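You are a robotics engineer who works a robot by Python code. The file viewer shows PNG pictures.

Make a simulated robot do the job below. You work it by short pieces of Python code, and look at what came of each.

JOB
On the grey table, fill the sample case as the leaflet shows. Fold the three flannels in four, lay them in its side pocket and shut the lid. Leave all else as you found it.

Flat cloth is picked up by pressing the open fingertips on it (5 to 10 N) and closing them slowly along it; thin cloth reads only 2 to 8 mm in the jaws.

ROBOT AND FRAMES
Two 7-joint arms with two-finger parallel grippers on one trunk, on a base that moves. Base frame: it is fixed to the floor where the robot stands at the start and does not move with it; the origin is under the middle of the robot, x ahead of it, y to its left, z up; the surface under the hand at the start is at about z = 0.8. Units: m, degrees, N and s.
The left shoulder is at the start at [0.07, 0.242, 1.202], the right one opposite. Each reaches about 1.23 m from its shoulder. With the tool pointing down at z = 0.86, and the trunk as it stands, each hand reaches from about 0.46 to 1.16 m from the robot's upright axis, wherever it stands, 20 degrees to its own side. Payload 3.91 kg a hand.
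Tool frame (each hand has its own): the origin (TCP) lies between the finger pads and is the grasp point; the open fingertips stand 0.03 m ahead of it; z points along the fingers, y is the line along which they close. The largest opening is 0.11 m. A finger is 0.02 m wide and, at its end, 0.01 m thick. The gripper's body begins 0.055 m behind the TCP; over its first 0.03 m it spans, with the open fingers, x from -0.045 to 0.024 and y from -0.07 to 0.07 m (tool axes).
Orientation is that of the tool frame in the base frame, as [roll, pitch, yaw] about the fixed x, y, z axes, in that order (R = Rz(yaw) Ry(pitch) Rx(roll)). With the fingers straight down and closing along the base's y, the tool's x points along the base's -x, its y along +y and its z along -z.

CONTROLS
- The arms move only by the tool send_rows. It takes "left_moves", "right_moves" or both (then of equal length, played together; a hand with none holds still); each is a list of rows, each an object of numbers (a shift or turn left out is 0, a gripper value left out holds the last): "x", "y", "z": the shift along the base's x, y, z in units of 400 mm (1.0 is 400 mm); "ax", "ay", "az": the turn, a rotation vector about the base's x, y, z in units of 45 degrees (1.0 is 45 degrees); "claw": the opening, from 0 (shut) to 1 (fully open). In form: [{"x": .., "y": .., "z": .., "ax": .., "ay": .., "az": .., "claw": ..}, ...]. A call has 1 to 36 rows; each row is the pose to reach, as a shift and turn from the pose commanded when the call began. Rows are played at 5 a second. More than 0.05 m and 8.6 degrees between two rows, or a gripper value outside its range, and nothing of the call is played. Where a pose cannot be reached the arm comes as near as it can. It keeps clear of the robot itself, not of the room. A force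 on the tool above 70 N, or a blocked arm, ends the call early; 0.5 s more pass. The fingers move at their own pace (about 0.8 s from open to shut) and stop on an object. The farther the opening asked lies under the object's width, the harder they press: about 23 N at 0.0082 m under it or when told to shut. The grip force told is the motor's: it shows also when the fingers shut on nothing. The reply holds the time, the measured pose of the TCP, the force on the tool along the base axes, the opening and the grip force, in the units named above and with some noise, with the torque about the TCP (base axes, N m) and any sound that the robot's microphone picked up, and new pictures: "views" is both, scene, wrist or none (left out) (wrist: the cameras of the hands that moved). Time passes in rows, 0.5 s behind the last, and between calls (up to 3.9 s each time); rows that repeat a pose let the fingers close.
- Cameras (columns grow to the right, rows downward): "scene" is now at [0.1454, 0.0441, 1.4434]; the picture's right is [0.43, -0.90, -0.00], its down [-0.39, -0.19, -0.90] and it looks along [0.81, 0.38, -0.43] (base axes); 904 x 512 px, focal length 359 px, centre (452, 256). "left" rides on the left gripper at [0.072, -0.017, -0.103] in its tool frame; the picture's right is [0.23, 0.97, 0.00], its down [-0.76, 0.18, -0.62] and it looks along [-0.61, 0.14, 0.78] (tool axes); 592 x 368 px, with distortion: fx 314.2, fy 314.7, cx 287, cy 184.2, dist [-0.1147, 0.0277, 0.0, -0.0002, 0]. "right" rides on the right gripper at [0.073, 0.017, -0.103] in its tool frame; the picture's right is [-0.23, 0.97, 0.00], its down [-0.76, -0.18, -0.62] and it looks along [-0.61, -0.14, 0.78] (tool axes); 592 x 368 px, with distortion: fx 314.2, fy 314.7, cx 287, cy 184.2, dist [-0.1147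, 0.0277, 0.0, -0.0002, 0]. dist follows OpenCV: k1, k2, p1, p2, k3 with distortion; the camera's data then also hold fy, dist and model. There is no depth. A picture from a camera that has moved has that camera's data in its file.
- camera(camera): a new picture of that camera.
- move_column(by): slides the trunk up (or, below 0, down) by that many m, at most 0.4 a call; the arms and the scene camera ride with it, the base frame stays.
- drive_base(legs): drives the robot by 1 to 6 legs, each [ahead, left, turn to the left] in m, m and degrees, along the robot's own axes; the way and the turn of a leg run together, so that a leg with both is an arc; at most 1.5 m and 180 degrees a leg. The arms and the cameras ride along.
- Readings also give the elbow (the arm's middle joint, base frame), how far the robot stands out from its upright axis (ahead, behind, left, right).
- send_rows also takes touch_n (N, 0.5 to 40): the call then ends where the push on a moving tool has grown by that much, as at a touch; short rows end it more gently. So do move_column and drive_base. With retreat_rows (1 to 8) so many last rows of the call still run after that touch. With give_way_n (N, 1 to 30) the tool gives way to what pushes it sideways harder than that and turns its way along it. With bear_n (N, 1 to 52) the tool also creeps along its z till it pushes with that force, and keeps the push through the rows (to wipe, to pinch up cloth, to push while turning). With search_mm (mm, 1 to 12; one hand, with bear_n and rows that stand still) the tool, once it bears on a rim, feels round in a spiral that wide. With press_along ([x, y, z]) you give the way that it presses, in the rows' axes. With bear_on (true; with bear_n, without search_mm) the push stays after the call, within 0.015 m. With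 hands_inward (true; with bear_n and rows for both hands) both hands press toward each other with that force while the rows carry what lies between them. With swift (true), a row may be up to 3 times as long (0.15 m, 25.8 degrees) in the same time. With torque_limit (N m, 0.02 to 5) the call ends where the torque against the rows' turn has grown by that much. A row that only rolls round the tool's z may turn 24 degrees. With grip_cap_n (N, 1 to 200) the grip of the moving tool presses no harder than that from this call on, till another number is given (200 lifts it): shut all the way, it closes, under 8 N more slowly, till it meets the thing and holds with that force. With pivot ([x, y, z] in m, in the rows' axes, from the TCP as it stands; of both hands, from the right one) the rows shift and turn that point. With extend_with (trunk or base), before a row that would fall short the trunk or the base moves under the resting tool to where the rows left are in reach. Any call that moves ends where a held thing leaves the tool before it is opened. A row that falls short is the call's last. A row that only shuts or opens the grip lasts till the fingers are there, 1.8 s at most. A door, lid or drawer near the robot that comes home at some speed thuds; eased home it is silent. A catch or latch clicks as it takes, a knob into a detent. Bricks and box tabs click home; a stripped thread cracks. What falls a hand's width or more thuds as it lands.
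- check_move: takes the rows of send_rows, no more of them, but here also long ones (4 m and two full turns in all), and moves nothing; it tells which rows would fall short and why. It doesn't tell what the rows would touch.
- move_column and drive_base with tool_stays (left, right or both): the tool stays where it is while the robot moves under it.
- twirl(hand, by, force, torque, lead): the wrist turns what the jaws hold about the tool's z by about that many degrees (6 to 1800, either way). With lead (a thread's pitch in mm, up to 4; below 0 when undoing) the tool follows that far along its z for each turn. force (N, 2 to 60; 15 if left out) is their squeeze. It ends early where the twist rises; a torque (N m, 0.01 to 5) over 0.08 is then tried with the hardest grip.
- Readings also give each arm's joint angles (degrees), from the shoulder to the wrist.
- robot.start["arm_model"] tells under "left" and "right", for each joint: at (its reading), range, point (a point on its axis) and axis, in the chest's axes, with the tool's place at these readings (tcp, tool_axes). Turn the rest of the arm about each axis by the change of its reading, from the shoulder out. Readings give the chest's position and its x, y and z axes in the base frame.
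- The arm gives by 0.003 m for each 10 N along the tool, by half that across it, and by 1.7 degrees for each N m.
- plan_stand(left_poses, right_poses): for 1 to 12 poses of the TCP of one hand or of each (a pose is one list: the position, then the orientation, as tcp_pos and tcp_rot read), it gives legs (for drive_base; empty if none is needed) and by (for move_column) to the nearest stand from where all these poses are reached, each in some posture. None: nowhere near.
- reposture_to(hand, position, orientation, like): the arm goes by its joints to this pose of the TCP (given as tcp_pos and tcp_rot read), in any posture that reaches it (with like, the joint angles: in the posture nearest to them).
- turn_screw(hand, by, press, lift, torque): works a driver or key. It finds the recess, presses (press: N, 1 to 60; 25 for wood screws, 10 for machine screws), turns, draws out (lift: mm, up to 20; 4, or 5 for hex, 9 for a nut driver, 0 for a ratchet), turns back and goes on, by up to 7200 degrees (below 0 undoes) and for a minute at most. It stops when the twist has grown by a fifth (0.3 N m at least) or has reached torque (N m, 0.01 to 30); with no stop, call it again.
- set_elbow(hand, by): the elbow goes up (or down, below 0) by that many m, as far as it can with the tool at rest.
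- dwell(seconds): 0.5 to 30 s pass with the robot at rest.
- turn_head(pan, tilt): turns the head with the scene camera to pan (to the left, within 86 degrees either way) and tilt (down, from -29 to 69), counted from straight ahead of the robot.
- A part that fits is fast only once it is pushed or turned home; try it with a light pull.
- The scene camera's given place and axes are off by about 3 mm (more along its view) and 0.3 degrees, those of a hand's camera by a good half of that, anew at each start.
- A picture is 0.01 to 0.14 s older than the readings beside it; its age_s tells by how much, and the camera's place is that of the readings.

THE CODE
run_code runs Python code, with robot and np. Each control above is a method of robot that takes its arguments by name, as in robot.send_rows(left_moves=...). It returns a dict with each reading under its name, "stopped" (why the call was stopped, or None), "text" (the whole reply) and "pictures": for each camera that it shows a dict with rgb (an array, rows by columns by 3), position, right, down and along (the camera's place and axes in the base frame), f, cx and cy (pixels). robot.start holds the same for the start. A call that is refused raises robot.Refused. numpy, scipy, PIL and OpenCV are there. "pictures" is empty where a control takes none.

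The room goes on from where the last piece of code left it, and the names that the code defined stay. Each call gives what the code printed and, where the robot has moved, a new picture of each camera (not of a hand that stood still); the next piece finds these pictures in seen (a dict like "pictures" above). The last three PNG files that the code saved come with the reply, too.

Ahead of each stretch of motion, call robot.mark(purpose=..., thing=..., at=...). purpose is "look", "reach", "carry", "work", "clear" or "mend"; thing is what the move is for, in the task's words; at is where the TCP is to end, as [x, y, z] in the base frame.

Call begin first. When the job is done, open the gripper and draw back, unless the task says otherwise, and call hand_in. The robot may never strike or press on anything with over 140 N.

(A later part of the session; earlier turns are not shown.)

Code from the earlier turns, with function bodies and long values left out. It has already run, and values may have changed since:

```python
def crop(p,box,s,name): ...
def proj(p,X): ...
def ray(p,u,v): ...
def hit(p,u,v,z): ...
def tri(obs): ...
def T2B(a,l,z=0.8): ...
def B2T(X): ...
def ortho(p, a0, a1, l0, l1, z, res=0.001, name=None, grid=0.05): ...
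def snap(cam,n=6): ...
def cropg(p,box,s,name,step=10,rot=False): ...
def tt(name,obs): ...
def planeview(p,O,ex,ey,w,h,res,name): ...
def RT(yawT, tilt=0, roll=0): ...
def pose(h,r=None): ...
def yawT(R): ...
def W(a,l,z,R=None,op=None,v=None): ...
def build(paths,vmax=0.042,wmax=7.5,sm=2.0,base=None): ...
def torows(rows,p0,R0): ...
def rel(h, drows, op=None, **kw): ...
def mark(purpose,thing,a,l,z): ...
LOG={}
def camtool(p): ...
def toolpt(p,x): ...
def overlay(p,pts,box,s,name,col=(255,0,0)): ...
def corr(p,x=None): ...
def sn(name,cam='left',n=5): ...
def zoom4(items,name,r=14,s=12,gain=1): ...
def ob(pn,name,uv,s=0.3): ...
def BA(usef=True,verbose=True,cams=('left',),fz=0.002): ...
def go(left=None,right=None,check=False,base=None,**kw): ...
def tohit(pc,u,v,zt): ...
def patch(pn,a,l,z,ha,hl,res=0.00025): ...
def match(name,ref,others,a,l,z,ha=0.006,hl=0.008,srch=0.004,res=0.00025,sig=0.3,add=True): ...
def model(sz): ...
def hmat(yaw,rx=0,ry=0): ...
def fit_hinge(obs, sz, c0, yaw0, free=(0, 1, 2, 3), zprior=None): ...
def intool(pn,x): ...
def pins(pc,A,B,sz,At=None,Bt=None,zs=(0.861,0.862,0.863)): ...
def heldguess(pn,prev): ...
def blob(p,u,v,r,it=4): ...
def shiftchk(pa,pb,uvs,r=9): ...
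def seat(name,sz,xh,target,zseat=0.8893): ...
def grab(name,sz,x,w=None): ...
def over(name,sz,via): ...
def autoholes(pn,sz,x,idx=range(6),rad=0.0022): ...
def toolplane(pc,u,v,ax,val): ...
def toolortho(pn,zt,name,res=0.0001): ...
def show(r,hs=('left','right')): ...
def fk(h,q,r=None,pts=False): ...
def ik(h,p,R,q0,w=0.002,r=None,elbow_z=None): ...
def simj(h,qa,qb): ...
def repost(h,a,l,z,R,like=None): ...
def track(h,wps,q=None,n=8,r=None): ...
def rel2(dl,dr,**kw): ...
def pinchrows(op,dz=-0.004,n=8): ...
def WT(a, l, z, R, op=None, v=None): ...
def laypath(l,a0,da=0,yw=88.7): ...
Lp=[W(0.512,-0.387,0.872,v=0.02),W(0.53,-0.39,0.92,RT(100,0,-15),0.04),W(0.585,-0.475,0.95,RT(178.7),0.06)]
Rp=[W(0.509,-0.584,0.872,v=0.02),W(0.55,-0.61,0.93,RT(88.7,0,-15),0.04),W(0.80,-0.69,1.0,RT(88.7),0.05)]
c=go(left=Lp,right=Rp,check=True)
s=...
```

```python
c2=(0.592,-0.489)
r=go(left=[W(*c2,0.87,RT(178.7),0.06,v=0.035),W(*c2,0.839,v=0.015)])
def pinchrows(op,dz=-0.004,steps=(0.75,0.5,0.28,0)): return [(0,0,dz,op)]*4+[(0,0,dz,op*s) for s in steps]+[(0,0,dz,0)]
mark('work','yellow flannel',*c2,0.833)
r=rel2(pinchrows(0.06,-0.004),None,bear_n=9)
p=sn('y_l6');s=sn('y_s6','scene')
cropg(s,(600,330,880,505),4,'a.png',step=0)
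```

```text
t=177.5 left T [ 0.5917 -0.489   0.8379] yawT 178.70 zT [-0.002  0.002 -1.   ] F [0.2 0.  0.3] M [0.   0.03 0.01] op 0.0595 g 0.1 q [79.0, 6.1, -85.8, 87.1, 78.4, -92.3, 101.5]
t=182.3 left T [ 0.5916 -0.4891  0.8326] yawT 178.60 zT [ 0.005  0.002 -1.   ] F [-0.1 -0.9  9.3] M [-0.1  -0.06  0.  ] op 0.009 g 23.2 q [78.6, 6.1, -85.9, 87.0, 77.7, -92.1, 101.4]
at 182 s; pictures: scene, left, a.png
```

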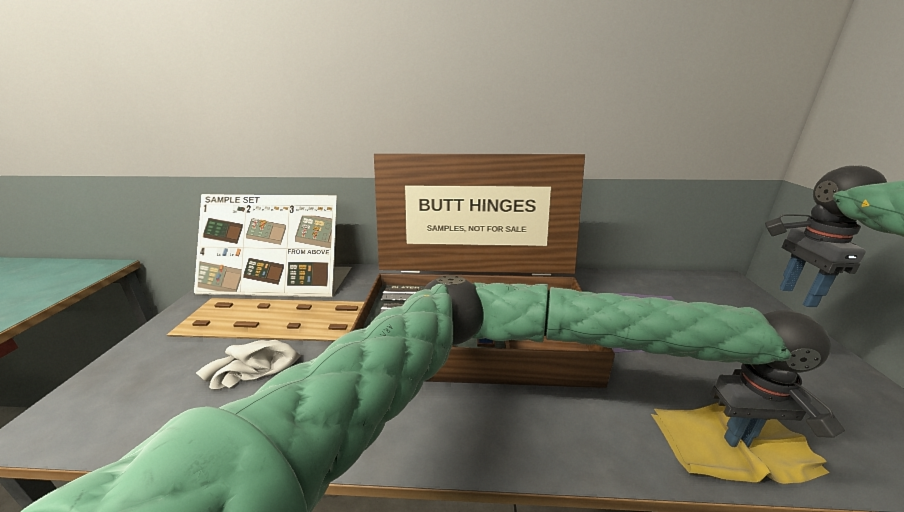

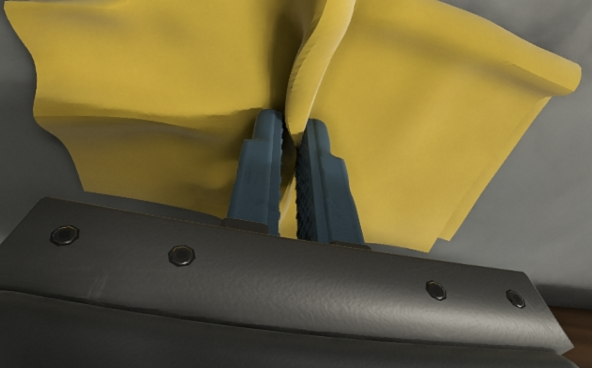

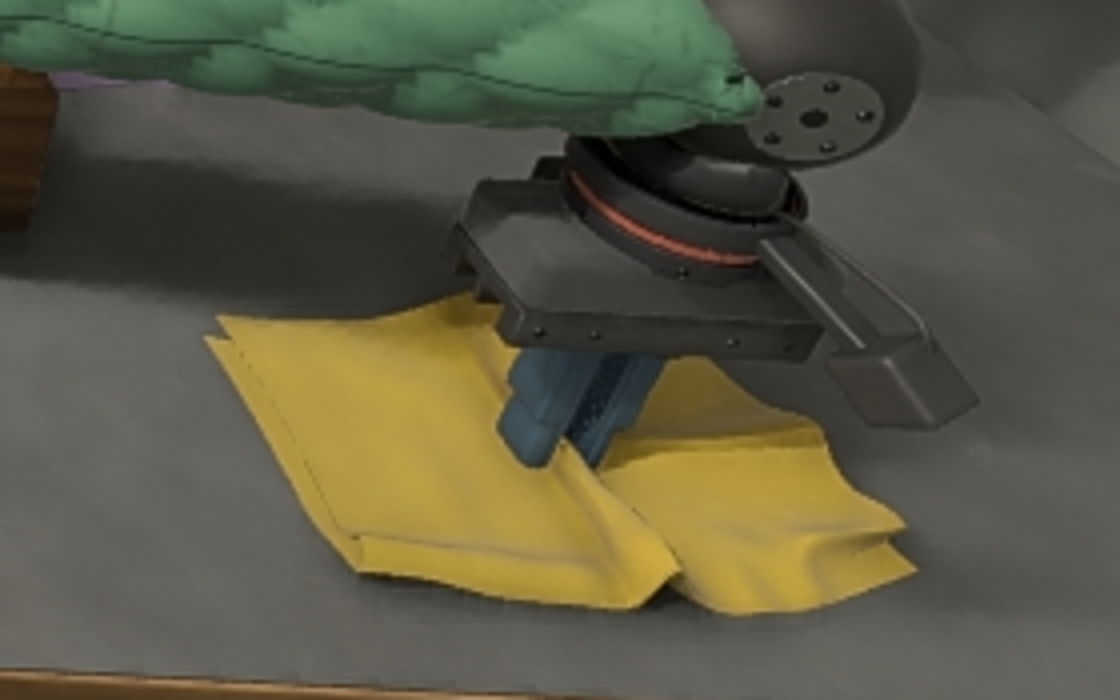

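```python
r=go(left=[W(0.592,-0.489,0.86,v=0.015),W(0.60,-0.48,1.0,v=0.025)])
p=sn('y_l7');s=sn('y_s7','scene')
cropg(s,(640,280,880,505),4,'a.png',step=0)
```

```text
t=184.8 left T [ 0.5999 -0.48    0.9959] yawT 178.60 zT [ 0.004  0.005 -1.   ] F [0.1 0.4 0.3] M [-0.05  0.01  0.01] op 0.0035 g 23.2 q [87.2, 6.5, -78.8, 88.2, 86.1, -100.8, 102.1]
at 186 s; pictures: scene, left, a.png
```

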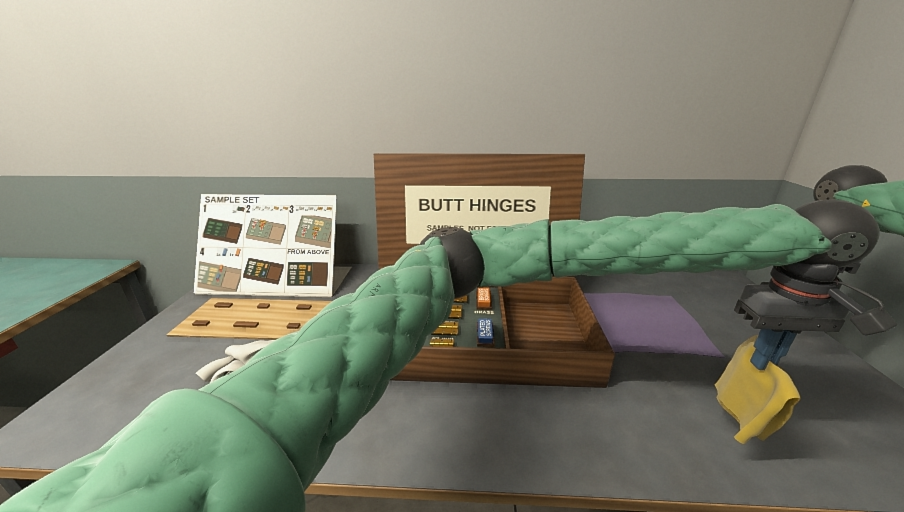

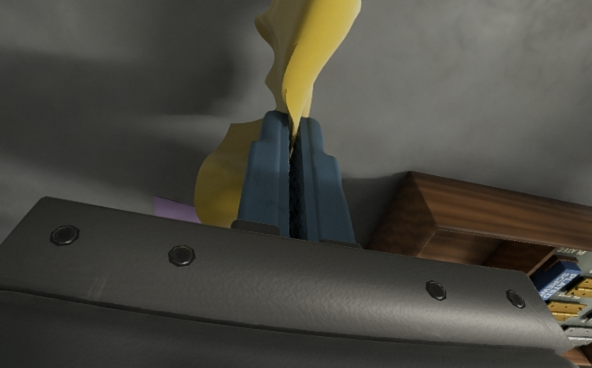

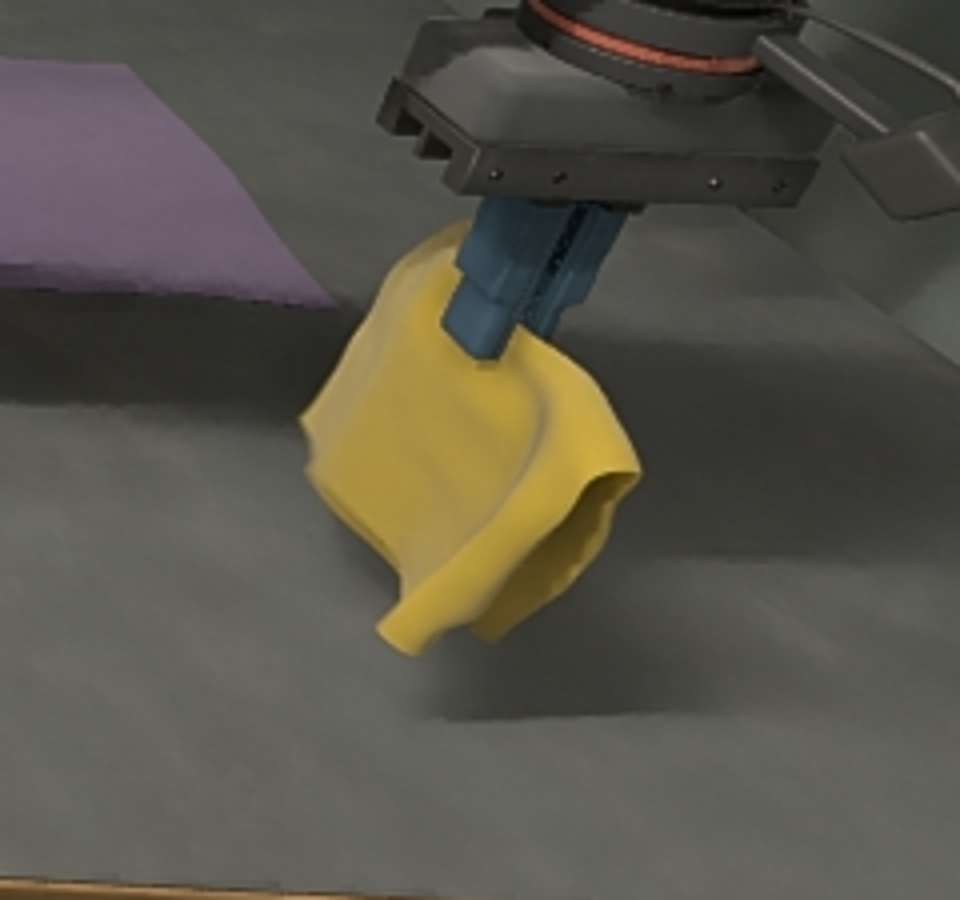

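```python
aP=0.937
Lp=[WT(0.66,-0.44,1.03,RT(179),v=0.03),WT(0.86,-0.30,1.035,RT(179.7),v=0.035),WT(aP,-0.275,1.01,RT(179.7),v=0.025),WT(aP,-0.275,0.955,RT(179.7,0,3),v=0.02)]
c=go(left=Lp,check=True)
if 'every row' in c['text']:
    mark('carry','yellow flannel',aP,-0.15,0.857)
    r=go(left=Lp); print(r['left_elbow'])
    p=sn('y_l8');s=sn('y_s8','scene')
    cropg(s,(480,220,660,400),5,'a.png',step=0)
```

```text
19 rows every row is in reach
t=190.0 left T [ 0.9376 -0.2728  0.9853] yawT 179.70 zT [ 0.001 -0.051 -0.999] F [ 0.1 -0.1 -0.2] M [0.02 0.   0.01] op 0.0035 g 23.2 q [88.7, 25.2, -80.3, 70.4, 86.4, -94.9, 67.1]
[0.575, 0.439, 1.119]
at 191 s; pictures: scene, left, a.png
```

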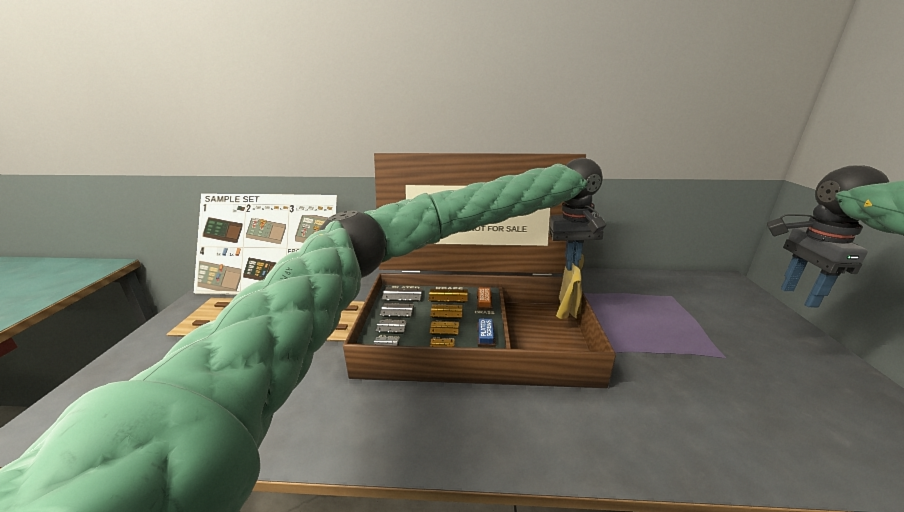

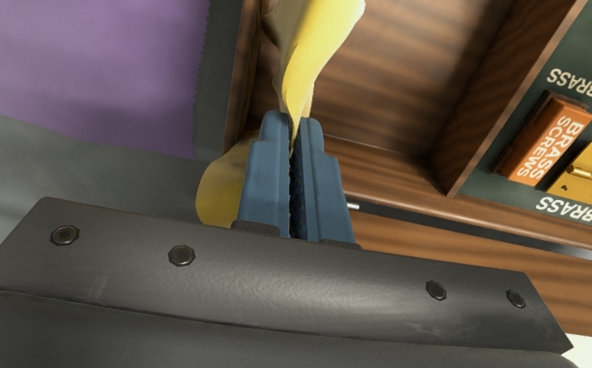

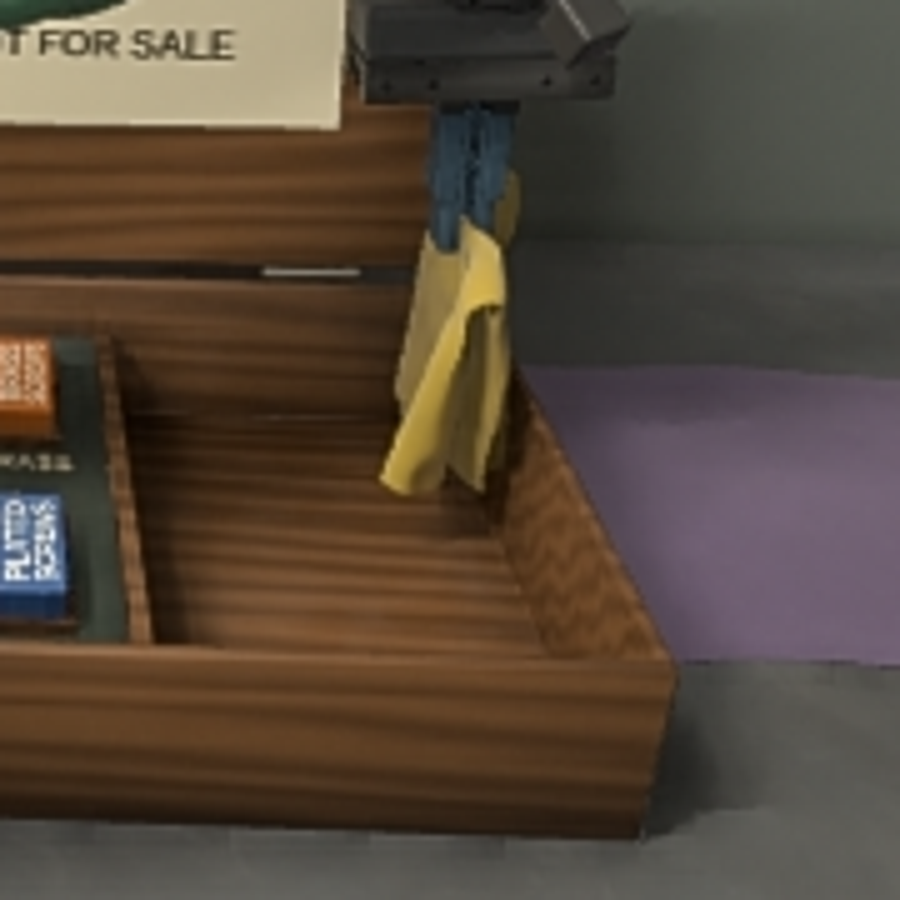

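```python
Lp=[WT(aP,-0.22,0.985,RT(179.7),v=0.03),WT(aP,-0.128,0.985,RT(179.7),v=0.03),WT(aP,-0.135,0.935,RT(179.7,0,-4),v=0.018),WT(aP,-0.19,0.885,RT(179.7,0,-9),v=0.02),WT(aP,-0.245,0.838,RT(179.7,0,-10),v=0.02),WT(aP,-0.26,0.829,RT(179.7,0,-10),v=0.012)]
c=go(left=Lp,check=True)
if 'every row' in c['text']:
    mark('carry','yellow flannel',aP,-0.265,0.858)
    r=go(left=Lp); print(r['left_elbow'])
    p=sn('y_l9');s=sn('y_s9','scene')
    cropg(s,(480,220,660,400),5,'a.png',step=0)
```

```text
19 rows every row is in reach
t=194.7 left T [ 0.9365 -0.2654  0.8585] yawT 179.70 zT [ 0.003  0.174 -0.985] F [0.4 0.1 0.3] M [-0.03  0.06  0.01] op 0.0035 g 23.2 q [84.6, 21.6, -87.7, 66.2, 80.8, -96.9, 66.6]
[0.584, 0.407, 1.076]
at 195 s; pictures: scene, left, a.png
```

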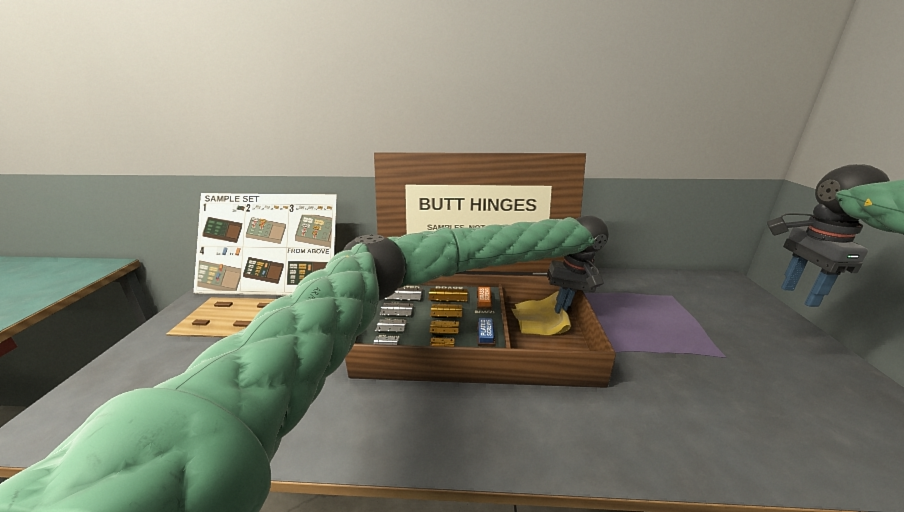

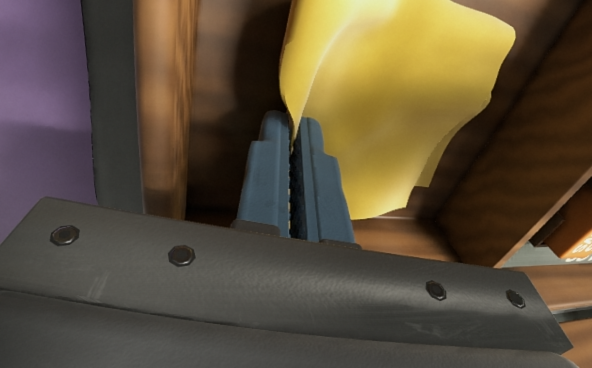

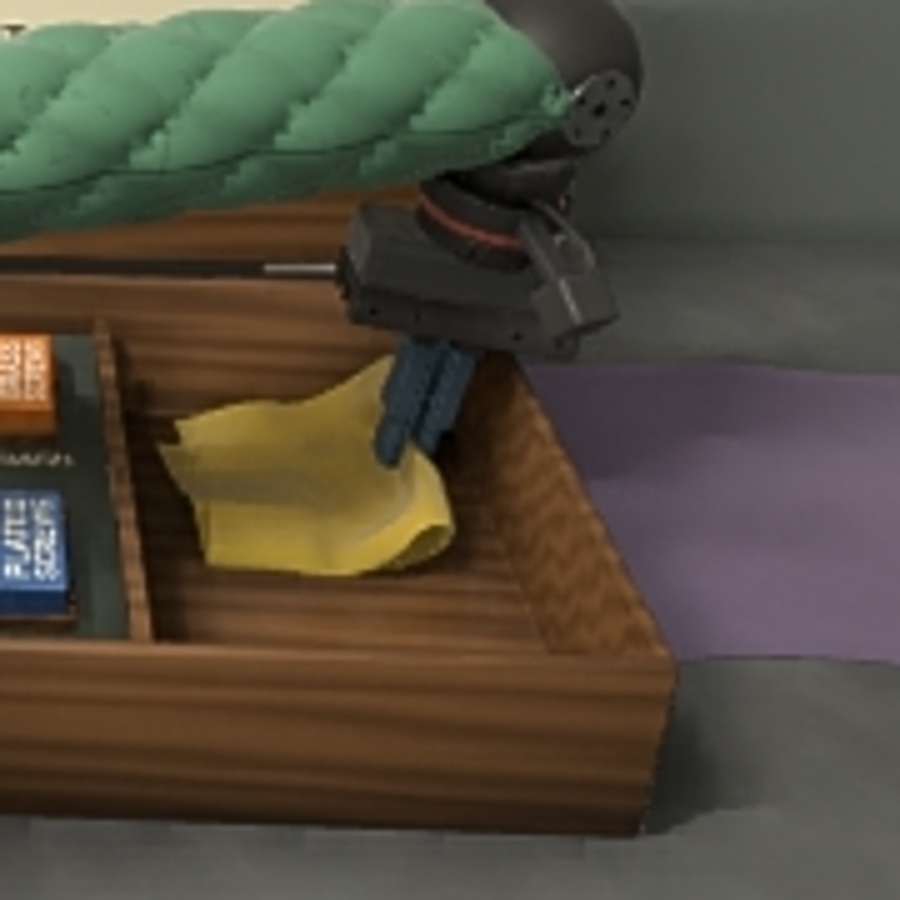

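```python
mark('clear','yellow flannel',0.92,-0.26,0.96)
r=rel2([(0,0,0,0.024)],None)
r=go(left=[WT(aP,-0.268,0.875,RT(179.7,0,-10),v=0.015),W(0.915,-0.265,0.965,RT(170),0.05,v=0.03)])
p=sn('y_l10');s=sn('y_s10','scene')
cropg(s,(480,250,640,370),7,'a.png',step=0)
ortho(corr(p),0.82,1.04,-0.34,-0.09,0.818,0.0003,'c.png',0.02)
```

```text
t=195.5 left T [ 0.9363 -0.2657  0.859 ] yawT 179.70 zT [ 0.003  0.175 -0.985] F [0.1 0.2 0.2] M [-0.04  0.02  0.01] op 0.0245 g 0.0 q [84.6, 21.6, -87.7, 66.2, 80.8, -97.0, 66.6]
t=197.6 left T [ 0.9155 -0.2648  0.9644] yawT 170.30 zT [ 0.002  0.001 -1.   ] F [-0.1  0.2  0.4] M [-0.03 -0.03  0.01] op 0.0503 g 0.0 q [87.7, 26.2, -81.3, 74.3, 85.2, -96.3, 60.4]
at 198 s; pictures: scene, left, a.png, c.png
```

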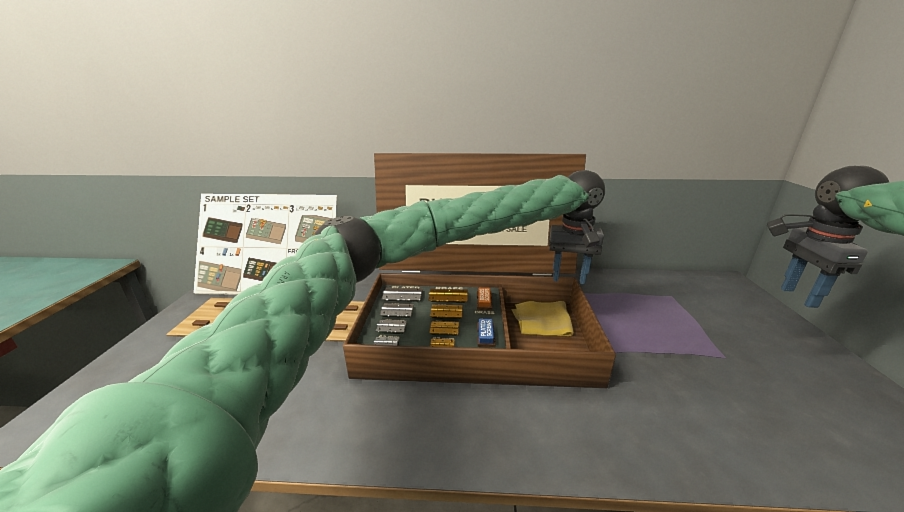

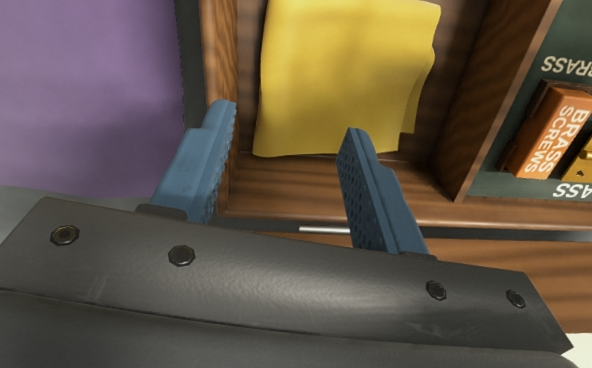

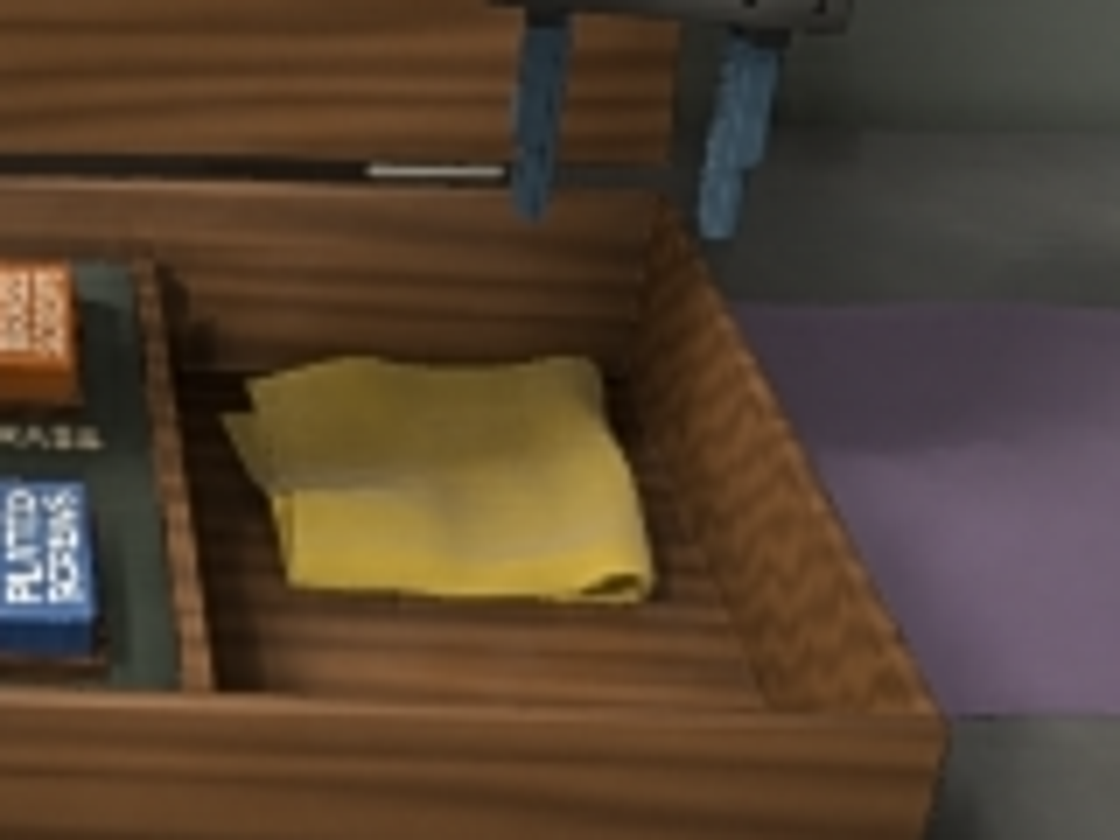

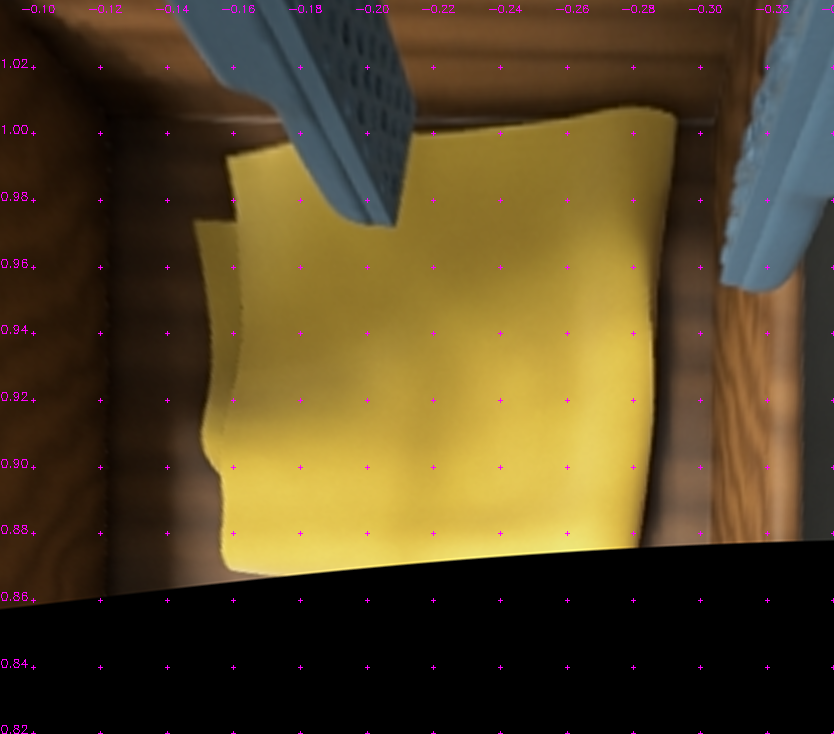

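```python
pl=corr(LOG['y_l10']); s=corr(LOG['y_s10'])
cropg(pl,(240,0,460,170),6,'a.png'); cropg(s,(505,295,585,345),16,'b.png',step=5)
for nm,a,b in [('top far-left',(398,151),(515,304.4)),('2nd far-left',(413.5,133),(511.3,308.8)),('near-left',(440,3),(521,333)),('far-right',(253,153),(564.5,301))]:
    X,e=tri([(pl,*a),(s,*b)]); print(nm,B2T(X),e)
R0c=corr(LOG['R0']); Sc=corr(LOG['S0'])
ortho(R0c,0.78,1.12,-0.66,-0.3,0.802,0.0005,'c.png',0.02)
```

```text
top far-left [ 0.9989 -0.1531  0.809 ] [array([-0.3, -0.3]), array([-0.1, -0.1])]
2nd far-left [ 0.9804 -0.1416  0.8061] [array([0.2, 0.2]), array([0.1, 0.1])]
near-left [ 0.869  -0.1545  0.8107] [array([1. , 0.9]), array([0.3, 0.3])]
far-right [ 1.0049 -0.2905  0.8188] [array([1.3, 0.7]), array([0.5, 0.2])]
at 198 s; pictures: a.png, b.png, c.png
```

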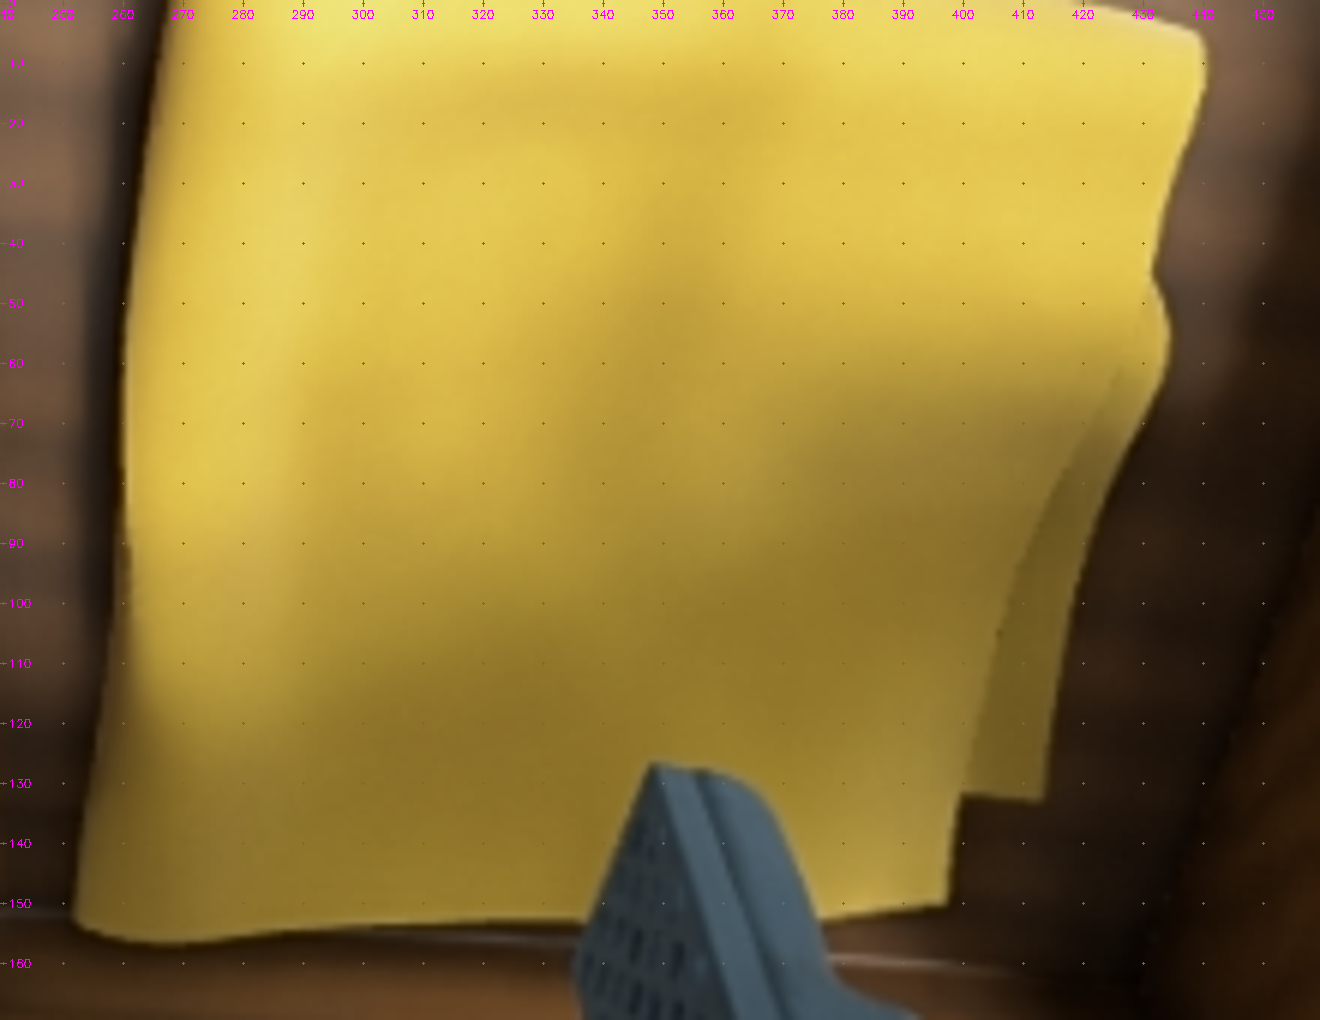

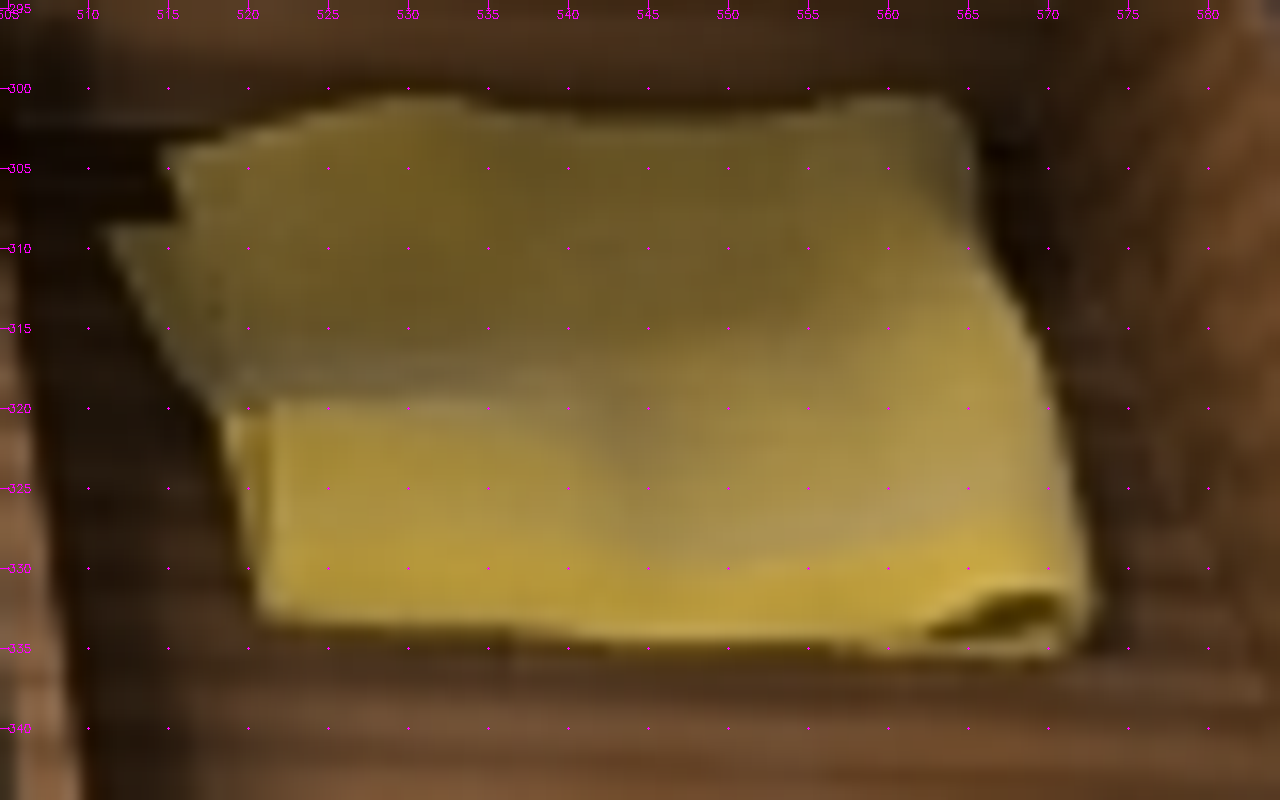

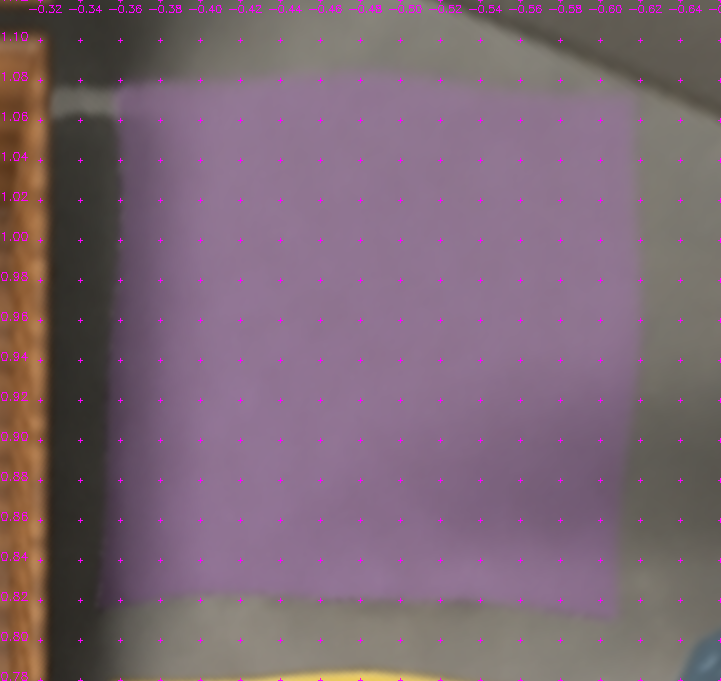

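```python
pL=(0.9535,-0.392); pR=(0.949,-0.584); yw=88.7
Lp=[W(0.935,-0.34,0.96,RT(120)),W(*pL,0.92,RT(yw),0.05),W(*pL,0.86,v=0.03),W(*pL,0.837,v=0.015)]
Rp=[W(0.89,-0.635,0.96),W(*pR,0.91,RT(yw),0.05),W(*pR,0.86),W(*pR,0.837)]
c=go(left=Lp,right=Rp,check=True)
if 'every row' in c['text']:
    mark('reach','purple flannel',*pL,0.831)
    r=go(left=Lp,right=Rp); print(r['left_elbow'],r['right_elbow'])
    sn('p_l0');sn('p_r0','right');sn('p_s0','scene')
```

```text
17 rows every row is in reach
t=201.5 left T [ 0.9537 -0.3919  0.8374] yawT 89.00 zT [-0.003  0.002 -1.   ] F [0.1 0.2 0.5] M [-0.04 -0.    0.01] op 0.0503 g 0.0 q [83.1, 8.7, -85.2, 47.8, 82.1, -87.8, -29.6]
t=201.5 right T [ 0.9485 -0.5833  0.8371] yawT 88.80 zT [ 0.     0.003 -1.   ] F [ 0.2 -0.1  0.5] M [0.01 0.03 0.02] op 0.0498 g 0.1 q [87.1, 11.3, -96.5, 31.5, -85.6, 83.1, -91.1]
[0.607, 0.288, 1.063] [0.607, -0.312, 1.093]
at 202 s; pictures: scene, right, left
```

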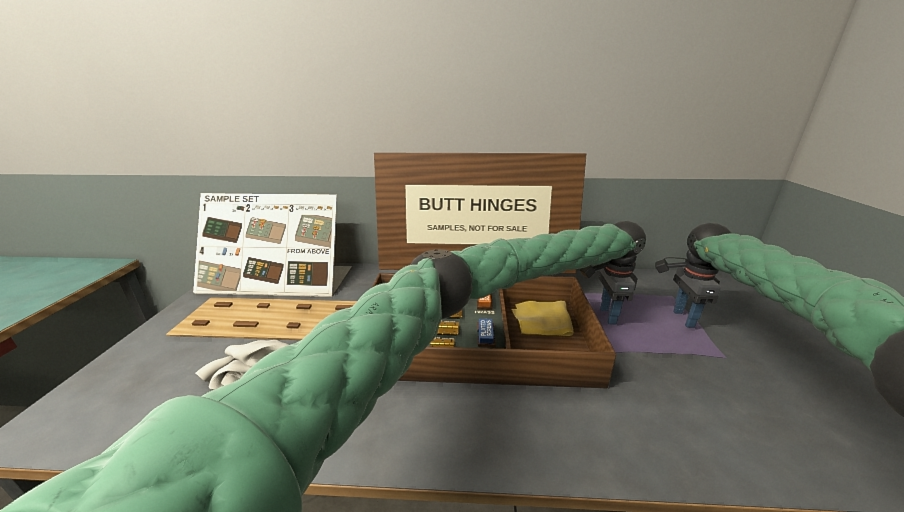

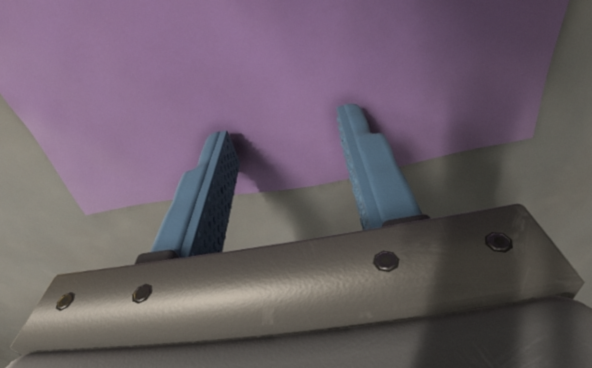

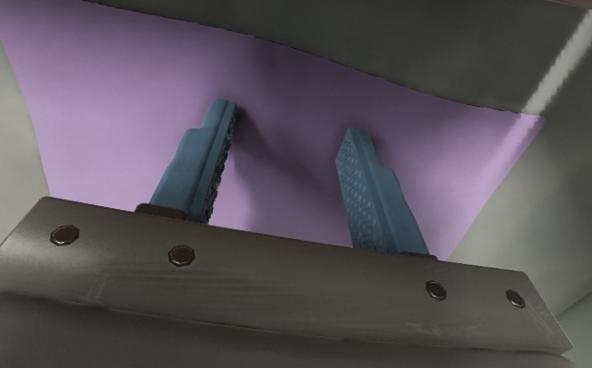

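```python
pl=corr(LOG['p_l0']); pr=corr(LOG['p_r0'])
print('FL',B2T(hit(pl,546,117,0.802)),'near edge L',B2T(hit(pl,0,42,0.802)),'NR',B2T(hit(pr,85,214,0.802)),'FR',B2T(hit(pr,534,137,0.802)))
mark('work','purple flannel',*pL,0.831)
r=rel2(pinchrows(0.05,-0.004,(0.77,0.54,0.3,0)),pinchrows(0.05,-0.004,(0.77,0.54,0.3,0)),bear_n=7)
sn('p_l1');sn('p_r1','right');s=sn('p_s1','scene')
cropg(s,(580,260,760,380),6,'a.png',step=0)
```

```text
FL [ 1.0772 -0.3568  0.802 ] near edge L [ 0.8212 -0.376   0.802 ] NR [ 0.8074 -0.6095  0.802 ] FR [ 1.0758 -0.6193  0.802 ]
t=205.1 left T [ 0.954  -0.3927  0.8312] yawT 88.70 zT [ 0.002  0.002 -1.   ] F [ 0.2 -1.2  6.9] M [-0.03  0.04  0.02] op 0.0022 g 23.0 q [82.6, 8.4, -85.1, 47.1, 81.5, -87.3, -30.2]
t=205.1 right T [ 0.9493 -0.5832  0.8314] yawT 88.60 zT [-0.003  0.004 -1.   ] F [1.1 0.1 6.7] M [0.02 0.08 0.02] op 0.007 g 16.5 q [86.6, 10.3, -96.4, 29.5, -85.6, 83.1, -92.0]
at 205 s; pictures: scene, right, left, a.png
```

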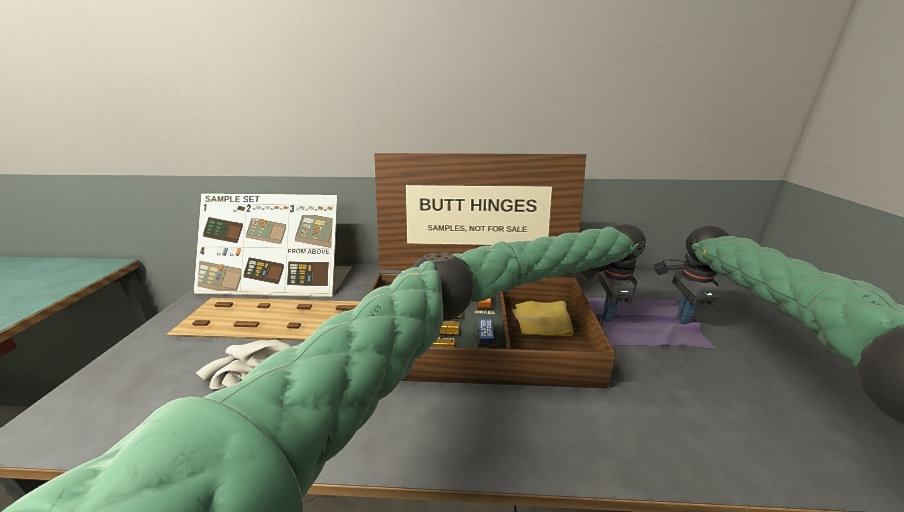

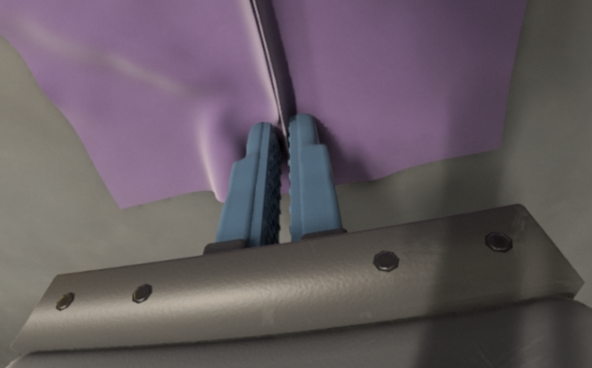

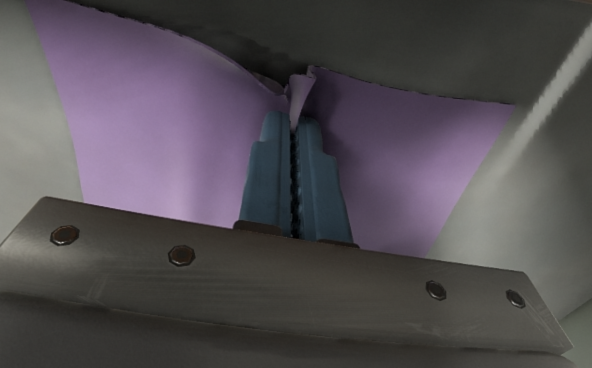

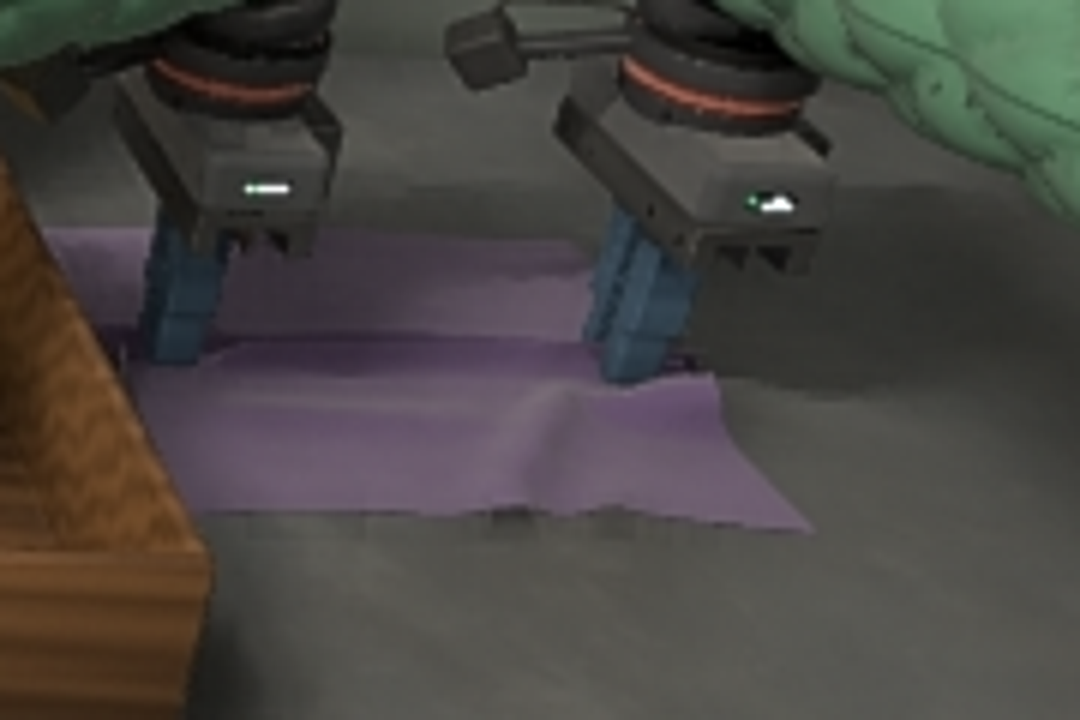

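```python
mark('work','purple flannel',0.88,-0.392,0.962)
Lp=[W(0.954,-0.3925,0.865,v=0.015),W(0.93,-0.3925,0.962,v=0.025),W(0.88,-0.3925,0.965,v=0.025)]
Rp=[W(0.9493,-0.5832,0.865),W(0.9255,-0.5832,0.962),W(0.8755,-0.5832,0.965)]
r=go(left=Lp,right=Rp)
sn('p_l3');sn('p_r3','right');s=sn('p_s3','scene')
cropg(s,(580,230,780,380),5,'a.png',step=0)
```

```text
t=207.8 left T [ 0.8796 -0.3923  0.9619] yawT 88.70 zT [ 0.     0.003 -1.   ] F [ 0.1 -1.1  0.6] M [-0.04  0.01  0.02] op 0.0022 g 22.8 q [88.2, 13.7, -81.6, 64.7, 84.3, -96.1, -18.3]
t=207.8 right T [ 0.8756 -0.5835  0.9616] yawT 88.60 zT [ 0.     0.003 -1.   ] F [0.5 0.5 0. ] M [0.09 0.07 0.01] op 0.0025 g 5.9 q [94.9, 24.9, -95.1, 57.1, -84.9, 89.3, -79.0]
at 209 s; pictures: scene, right, left, a.png
```

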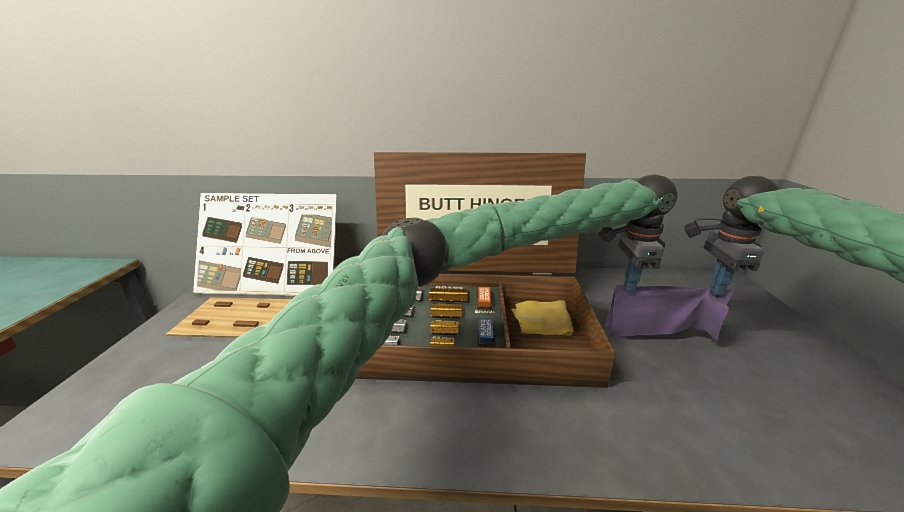

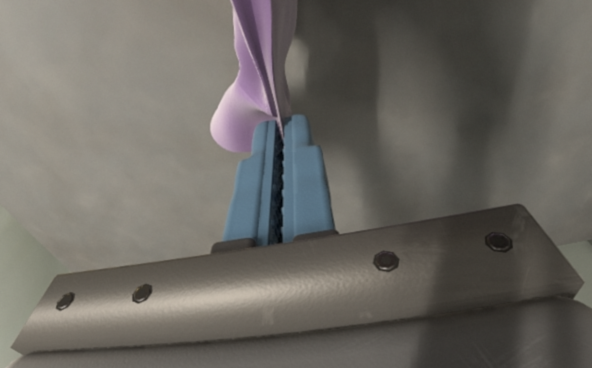

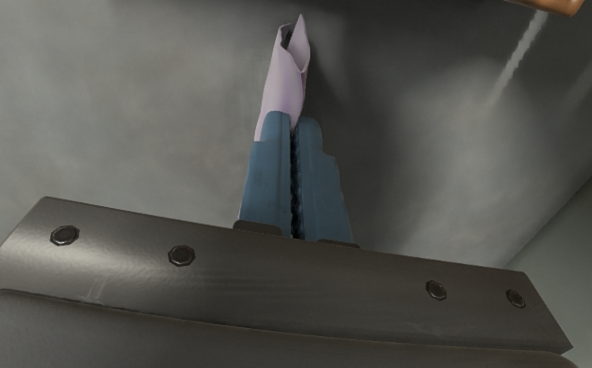

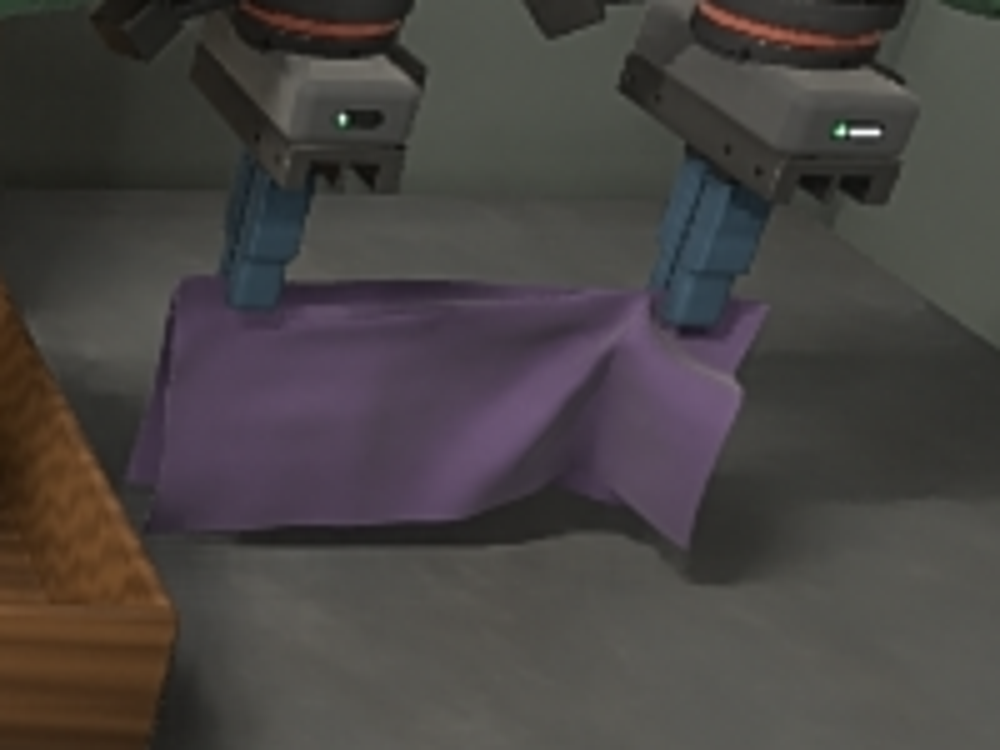

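```python
def laypath2(l,da=0,yw=88.7,a0=0.86):
    return [WT(a0-0.025+da,l,0.908,RT(yw,0,-6),v=0.025),WT(a0-0.10+da,l,0.86,RT(yw,0,-20),v=0.025),WT(a0-0.165+da,l,0.828,RT(yw,0,-30),v=0.02),WT(a0-0.20+da,l,0.817,RT(yw,0,-32),v=0.015)]
Lp=laypath2(-0.3925); Rp=laypath2(-0.5835,-0.004)
c=go(left=Lp,right=Rp,check=True)
if 'every row' in c['text']:
    mark('work','purple flannel',0.644,-0.3925,0.842)
    r=go(left=Lp,right=Rp); print(r['left_elbow'],r['right_elbow'])
    sn('p_l4');sn('p_r4','right');s=sn('p_s4','scene')
```

```text
15 rows every row is in reach
t=212.3 left T [ 0.6437 -0.3915  0.8429] yawT 88.60 zT [ 0.524 -0.013 -0.852] F [ 0.1 -2.   0.6] M [0.   0.06 0.01] op 0.0022 g 22.8 q [84.9, 15.0, -96.6, 103.7, 53.2, -94.8, 21.1]
t=212.3 right T [ 0.6392 -0.5832  0.8421] yawT 88.60 zT [ 0.525 -0.013 -0.851] F [0.6 1.7 0. ] M [0.01 0.07 0.01] op 0.0025 g 5.7 q [85.8, 59.4, -97.3, 110.3, -115.7, 54.0, -51.7]
[0.599, 0.347, 1.073] [0.376, -0.689, 1.098]
at 212 s; pictures: scene, right, left
```

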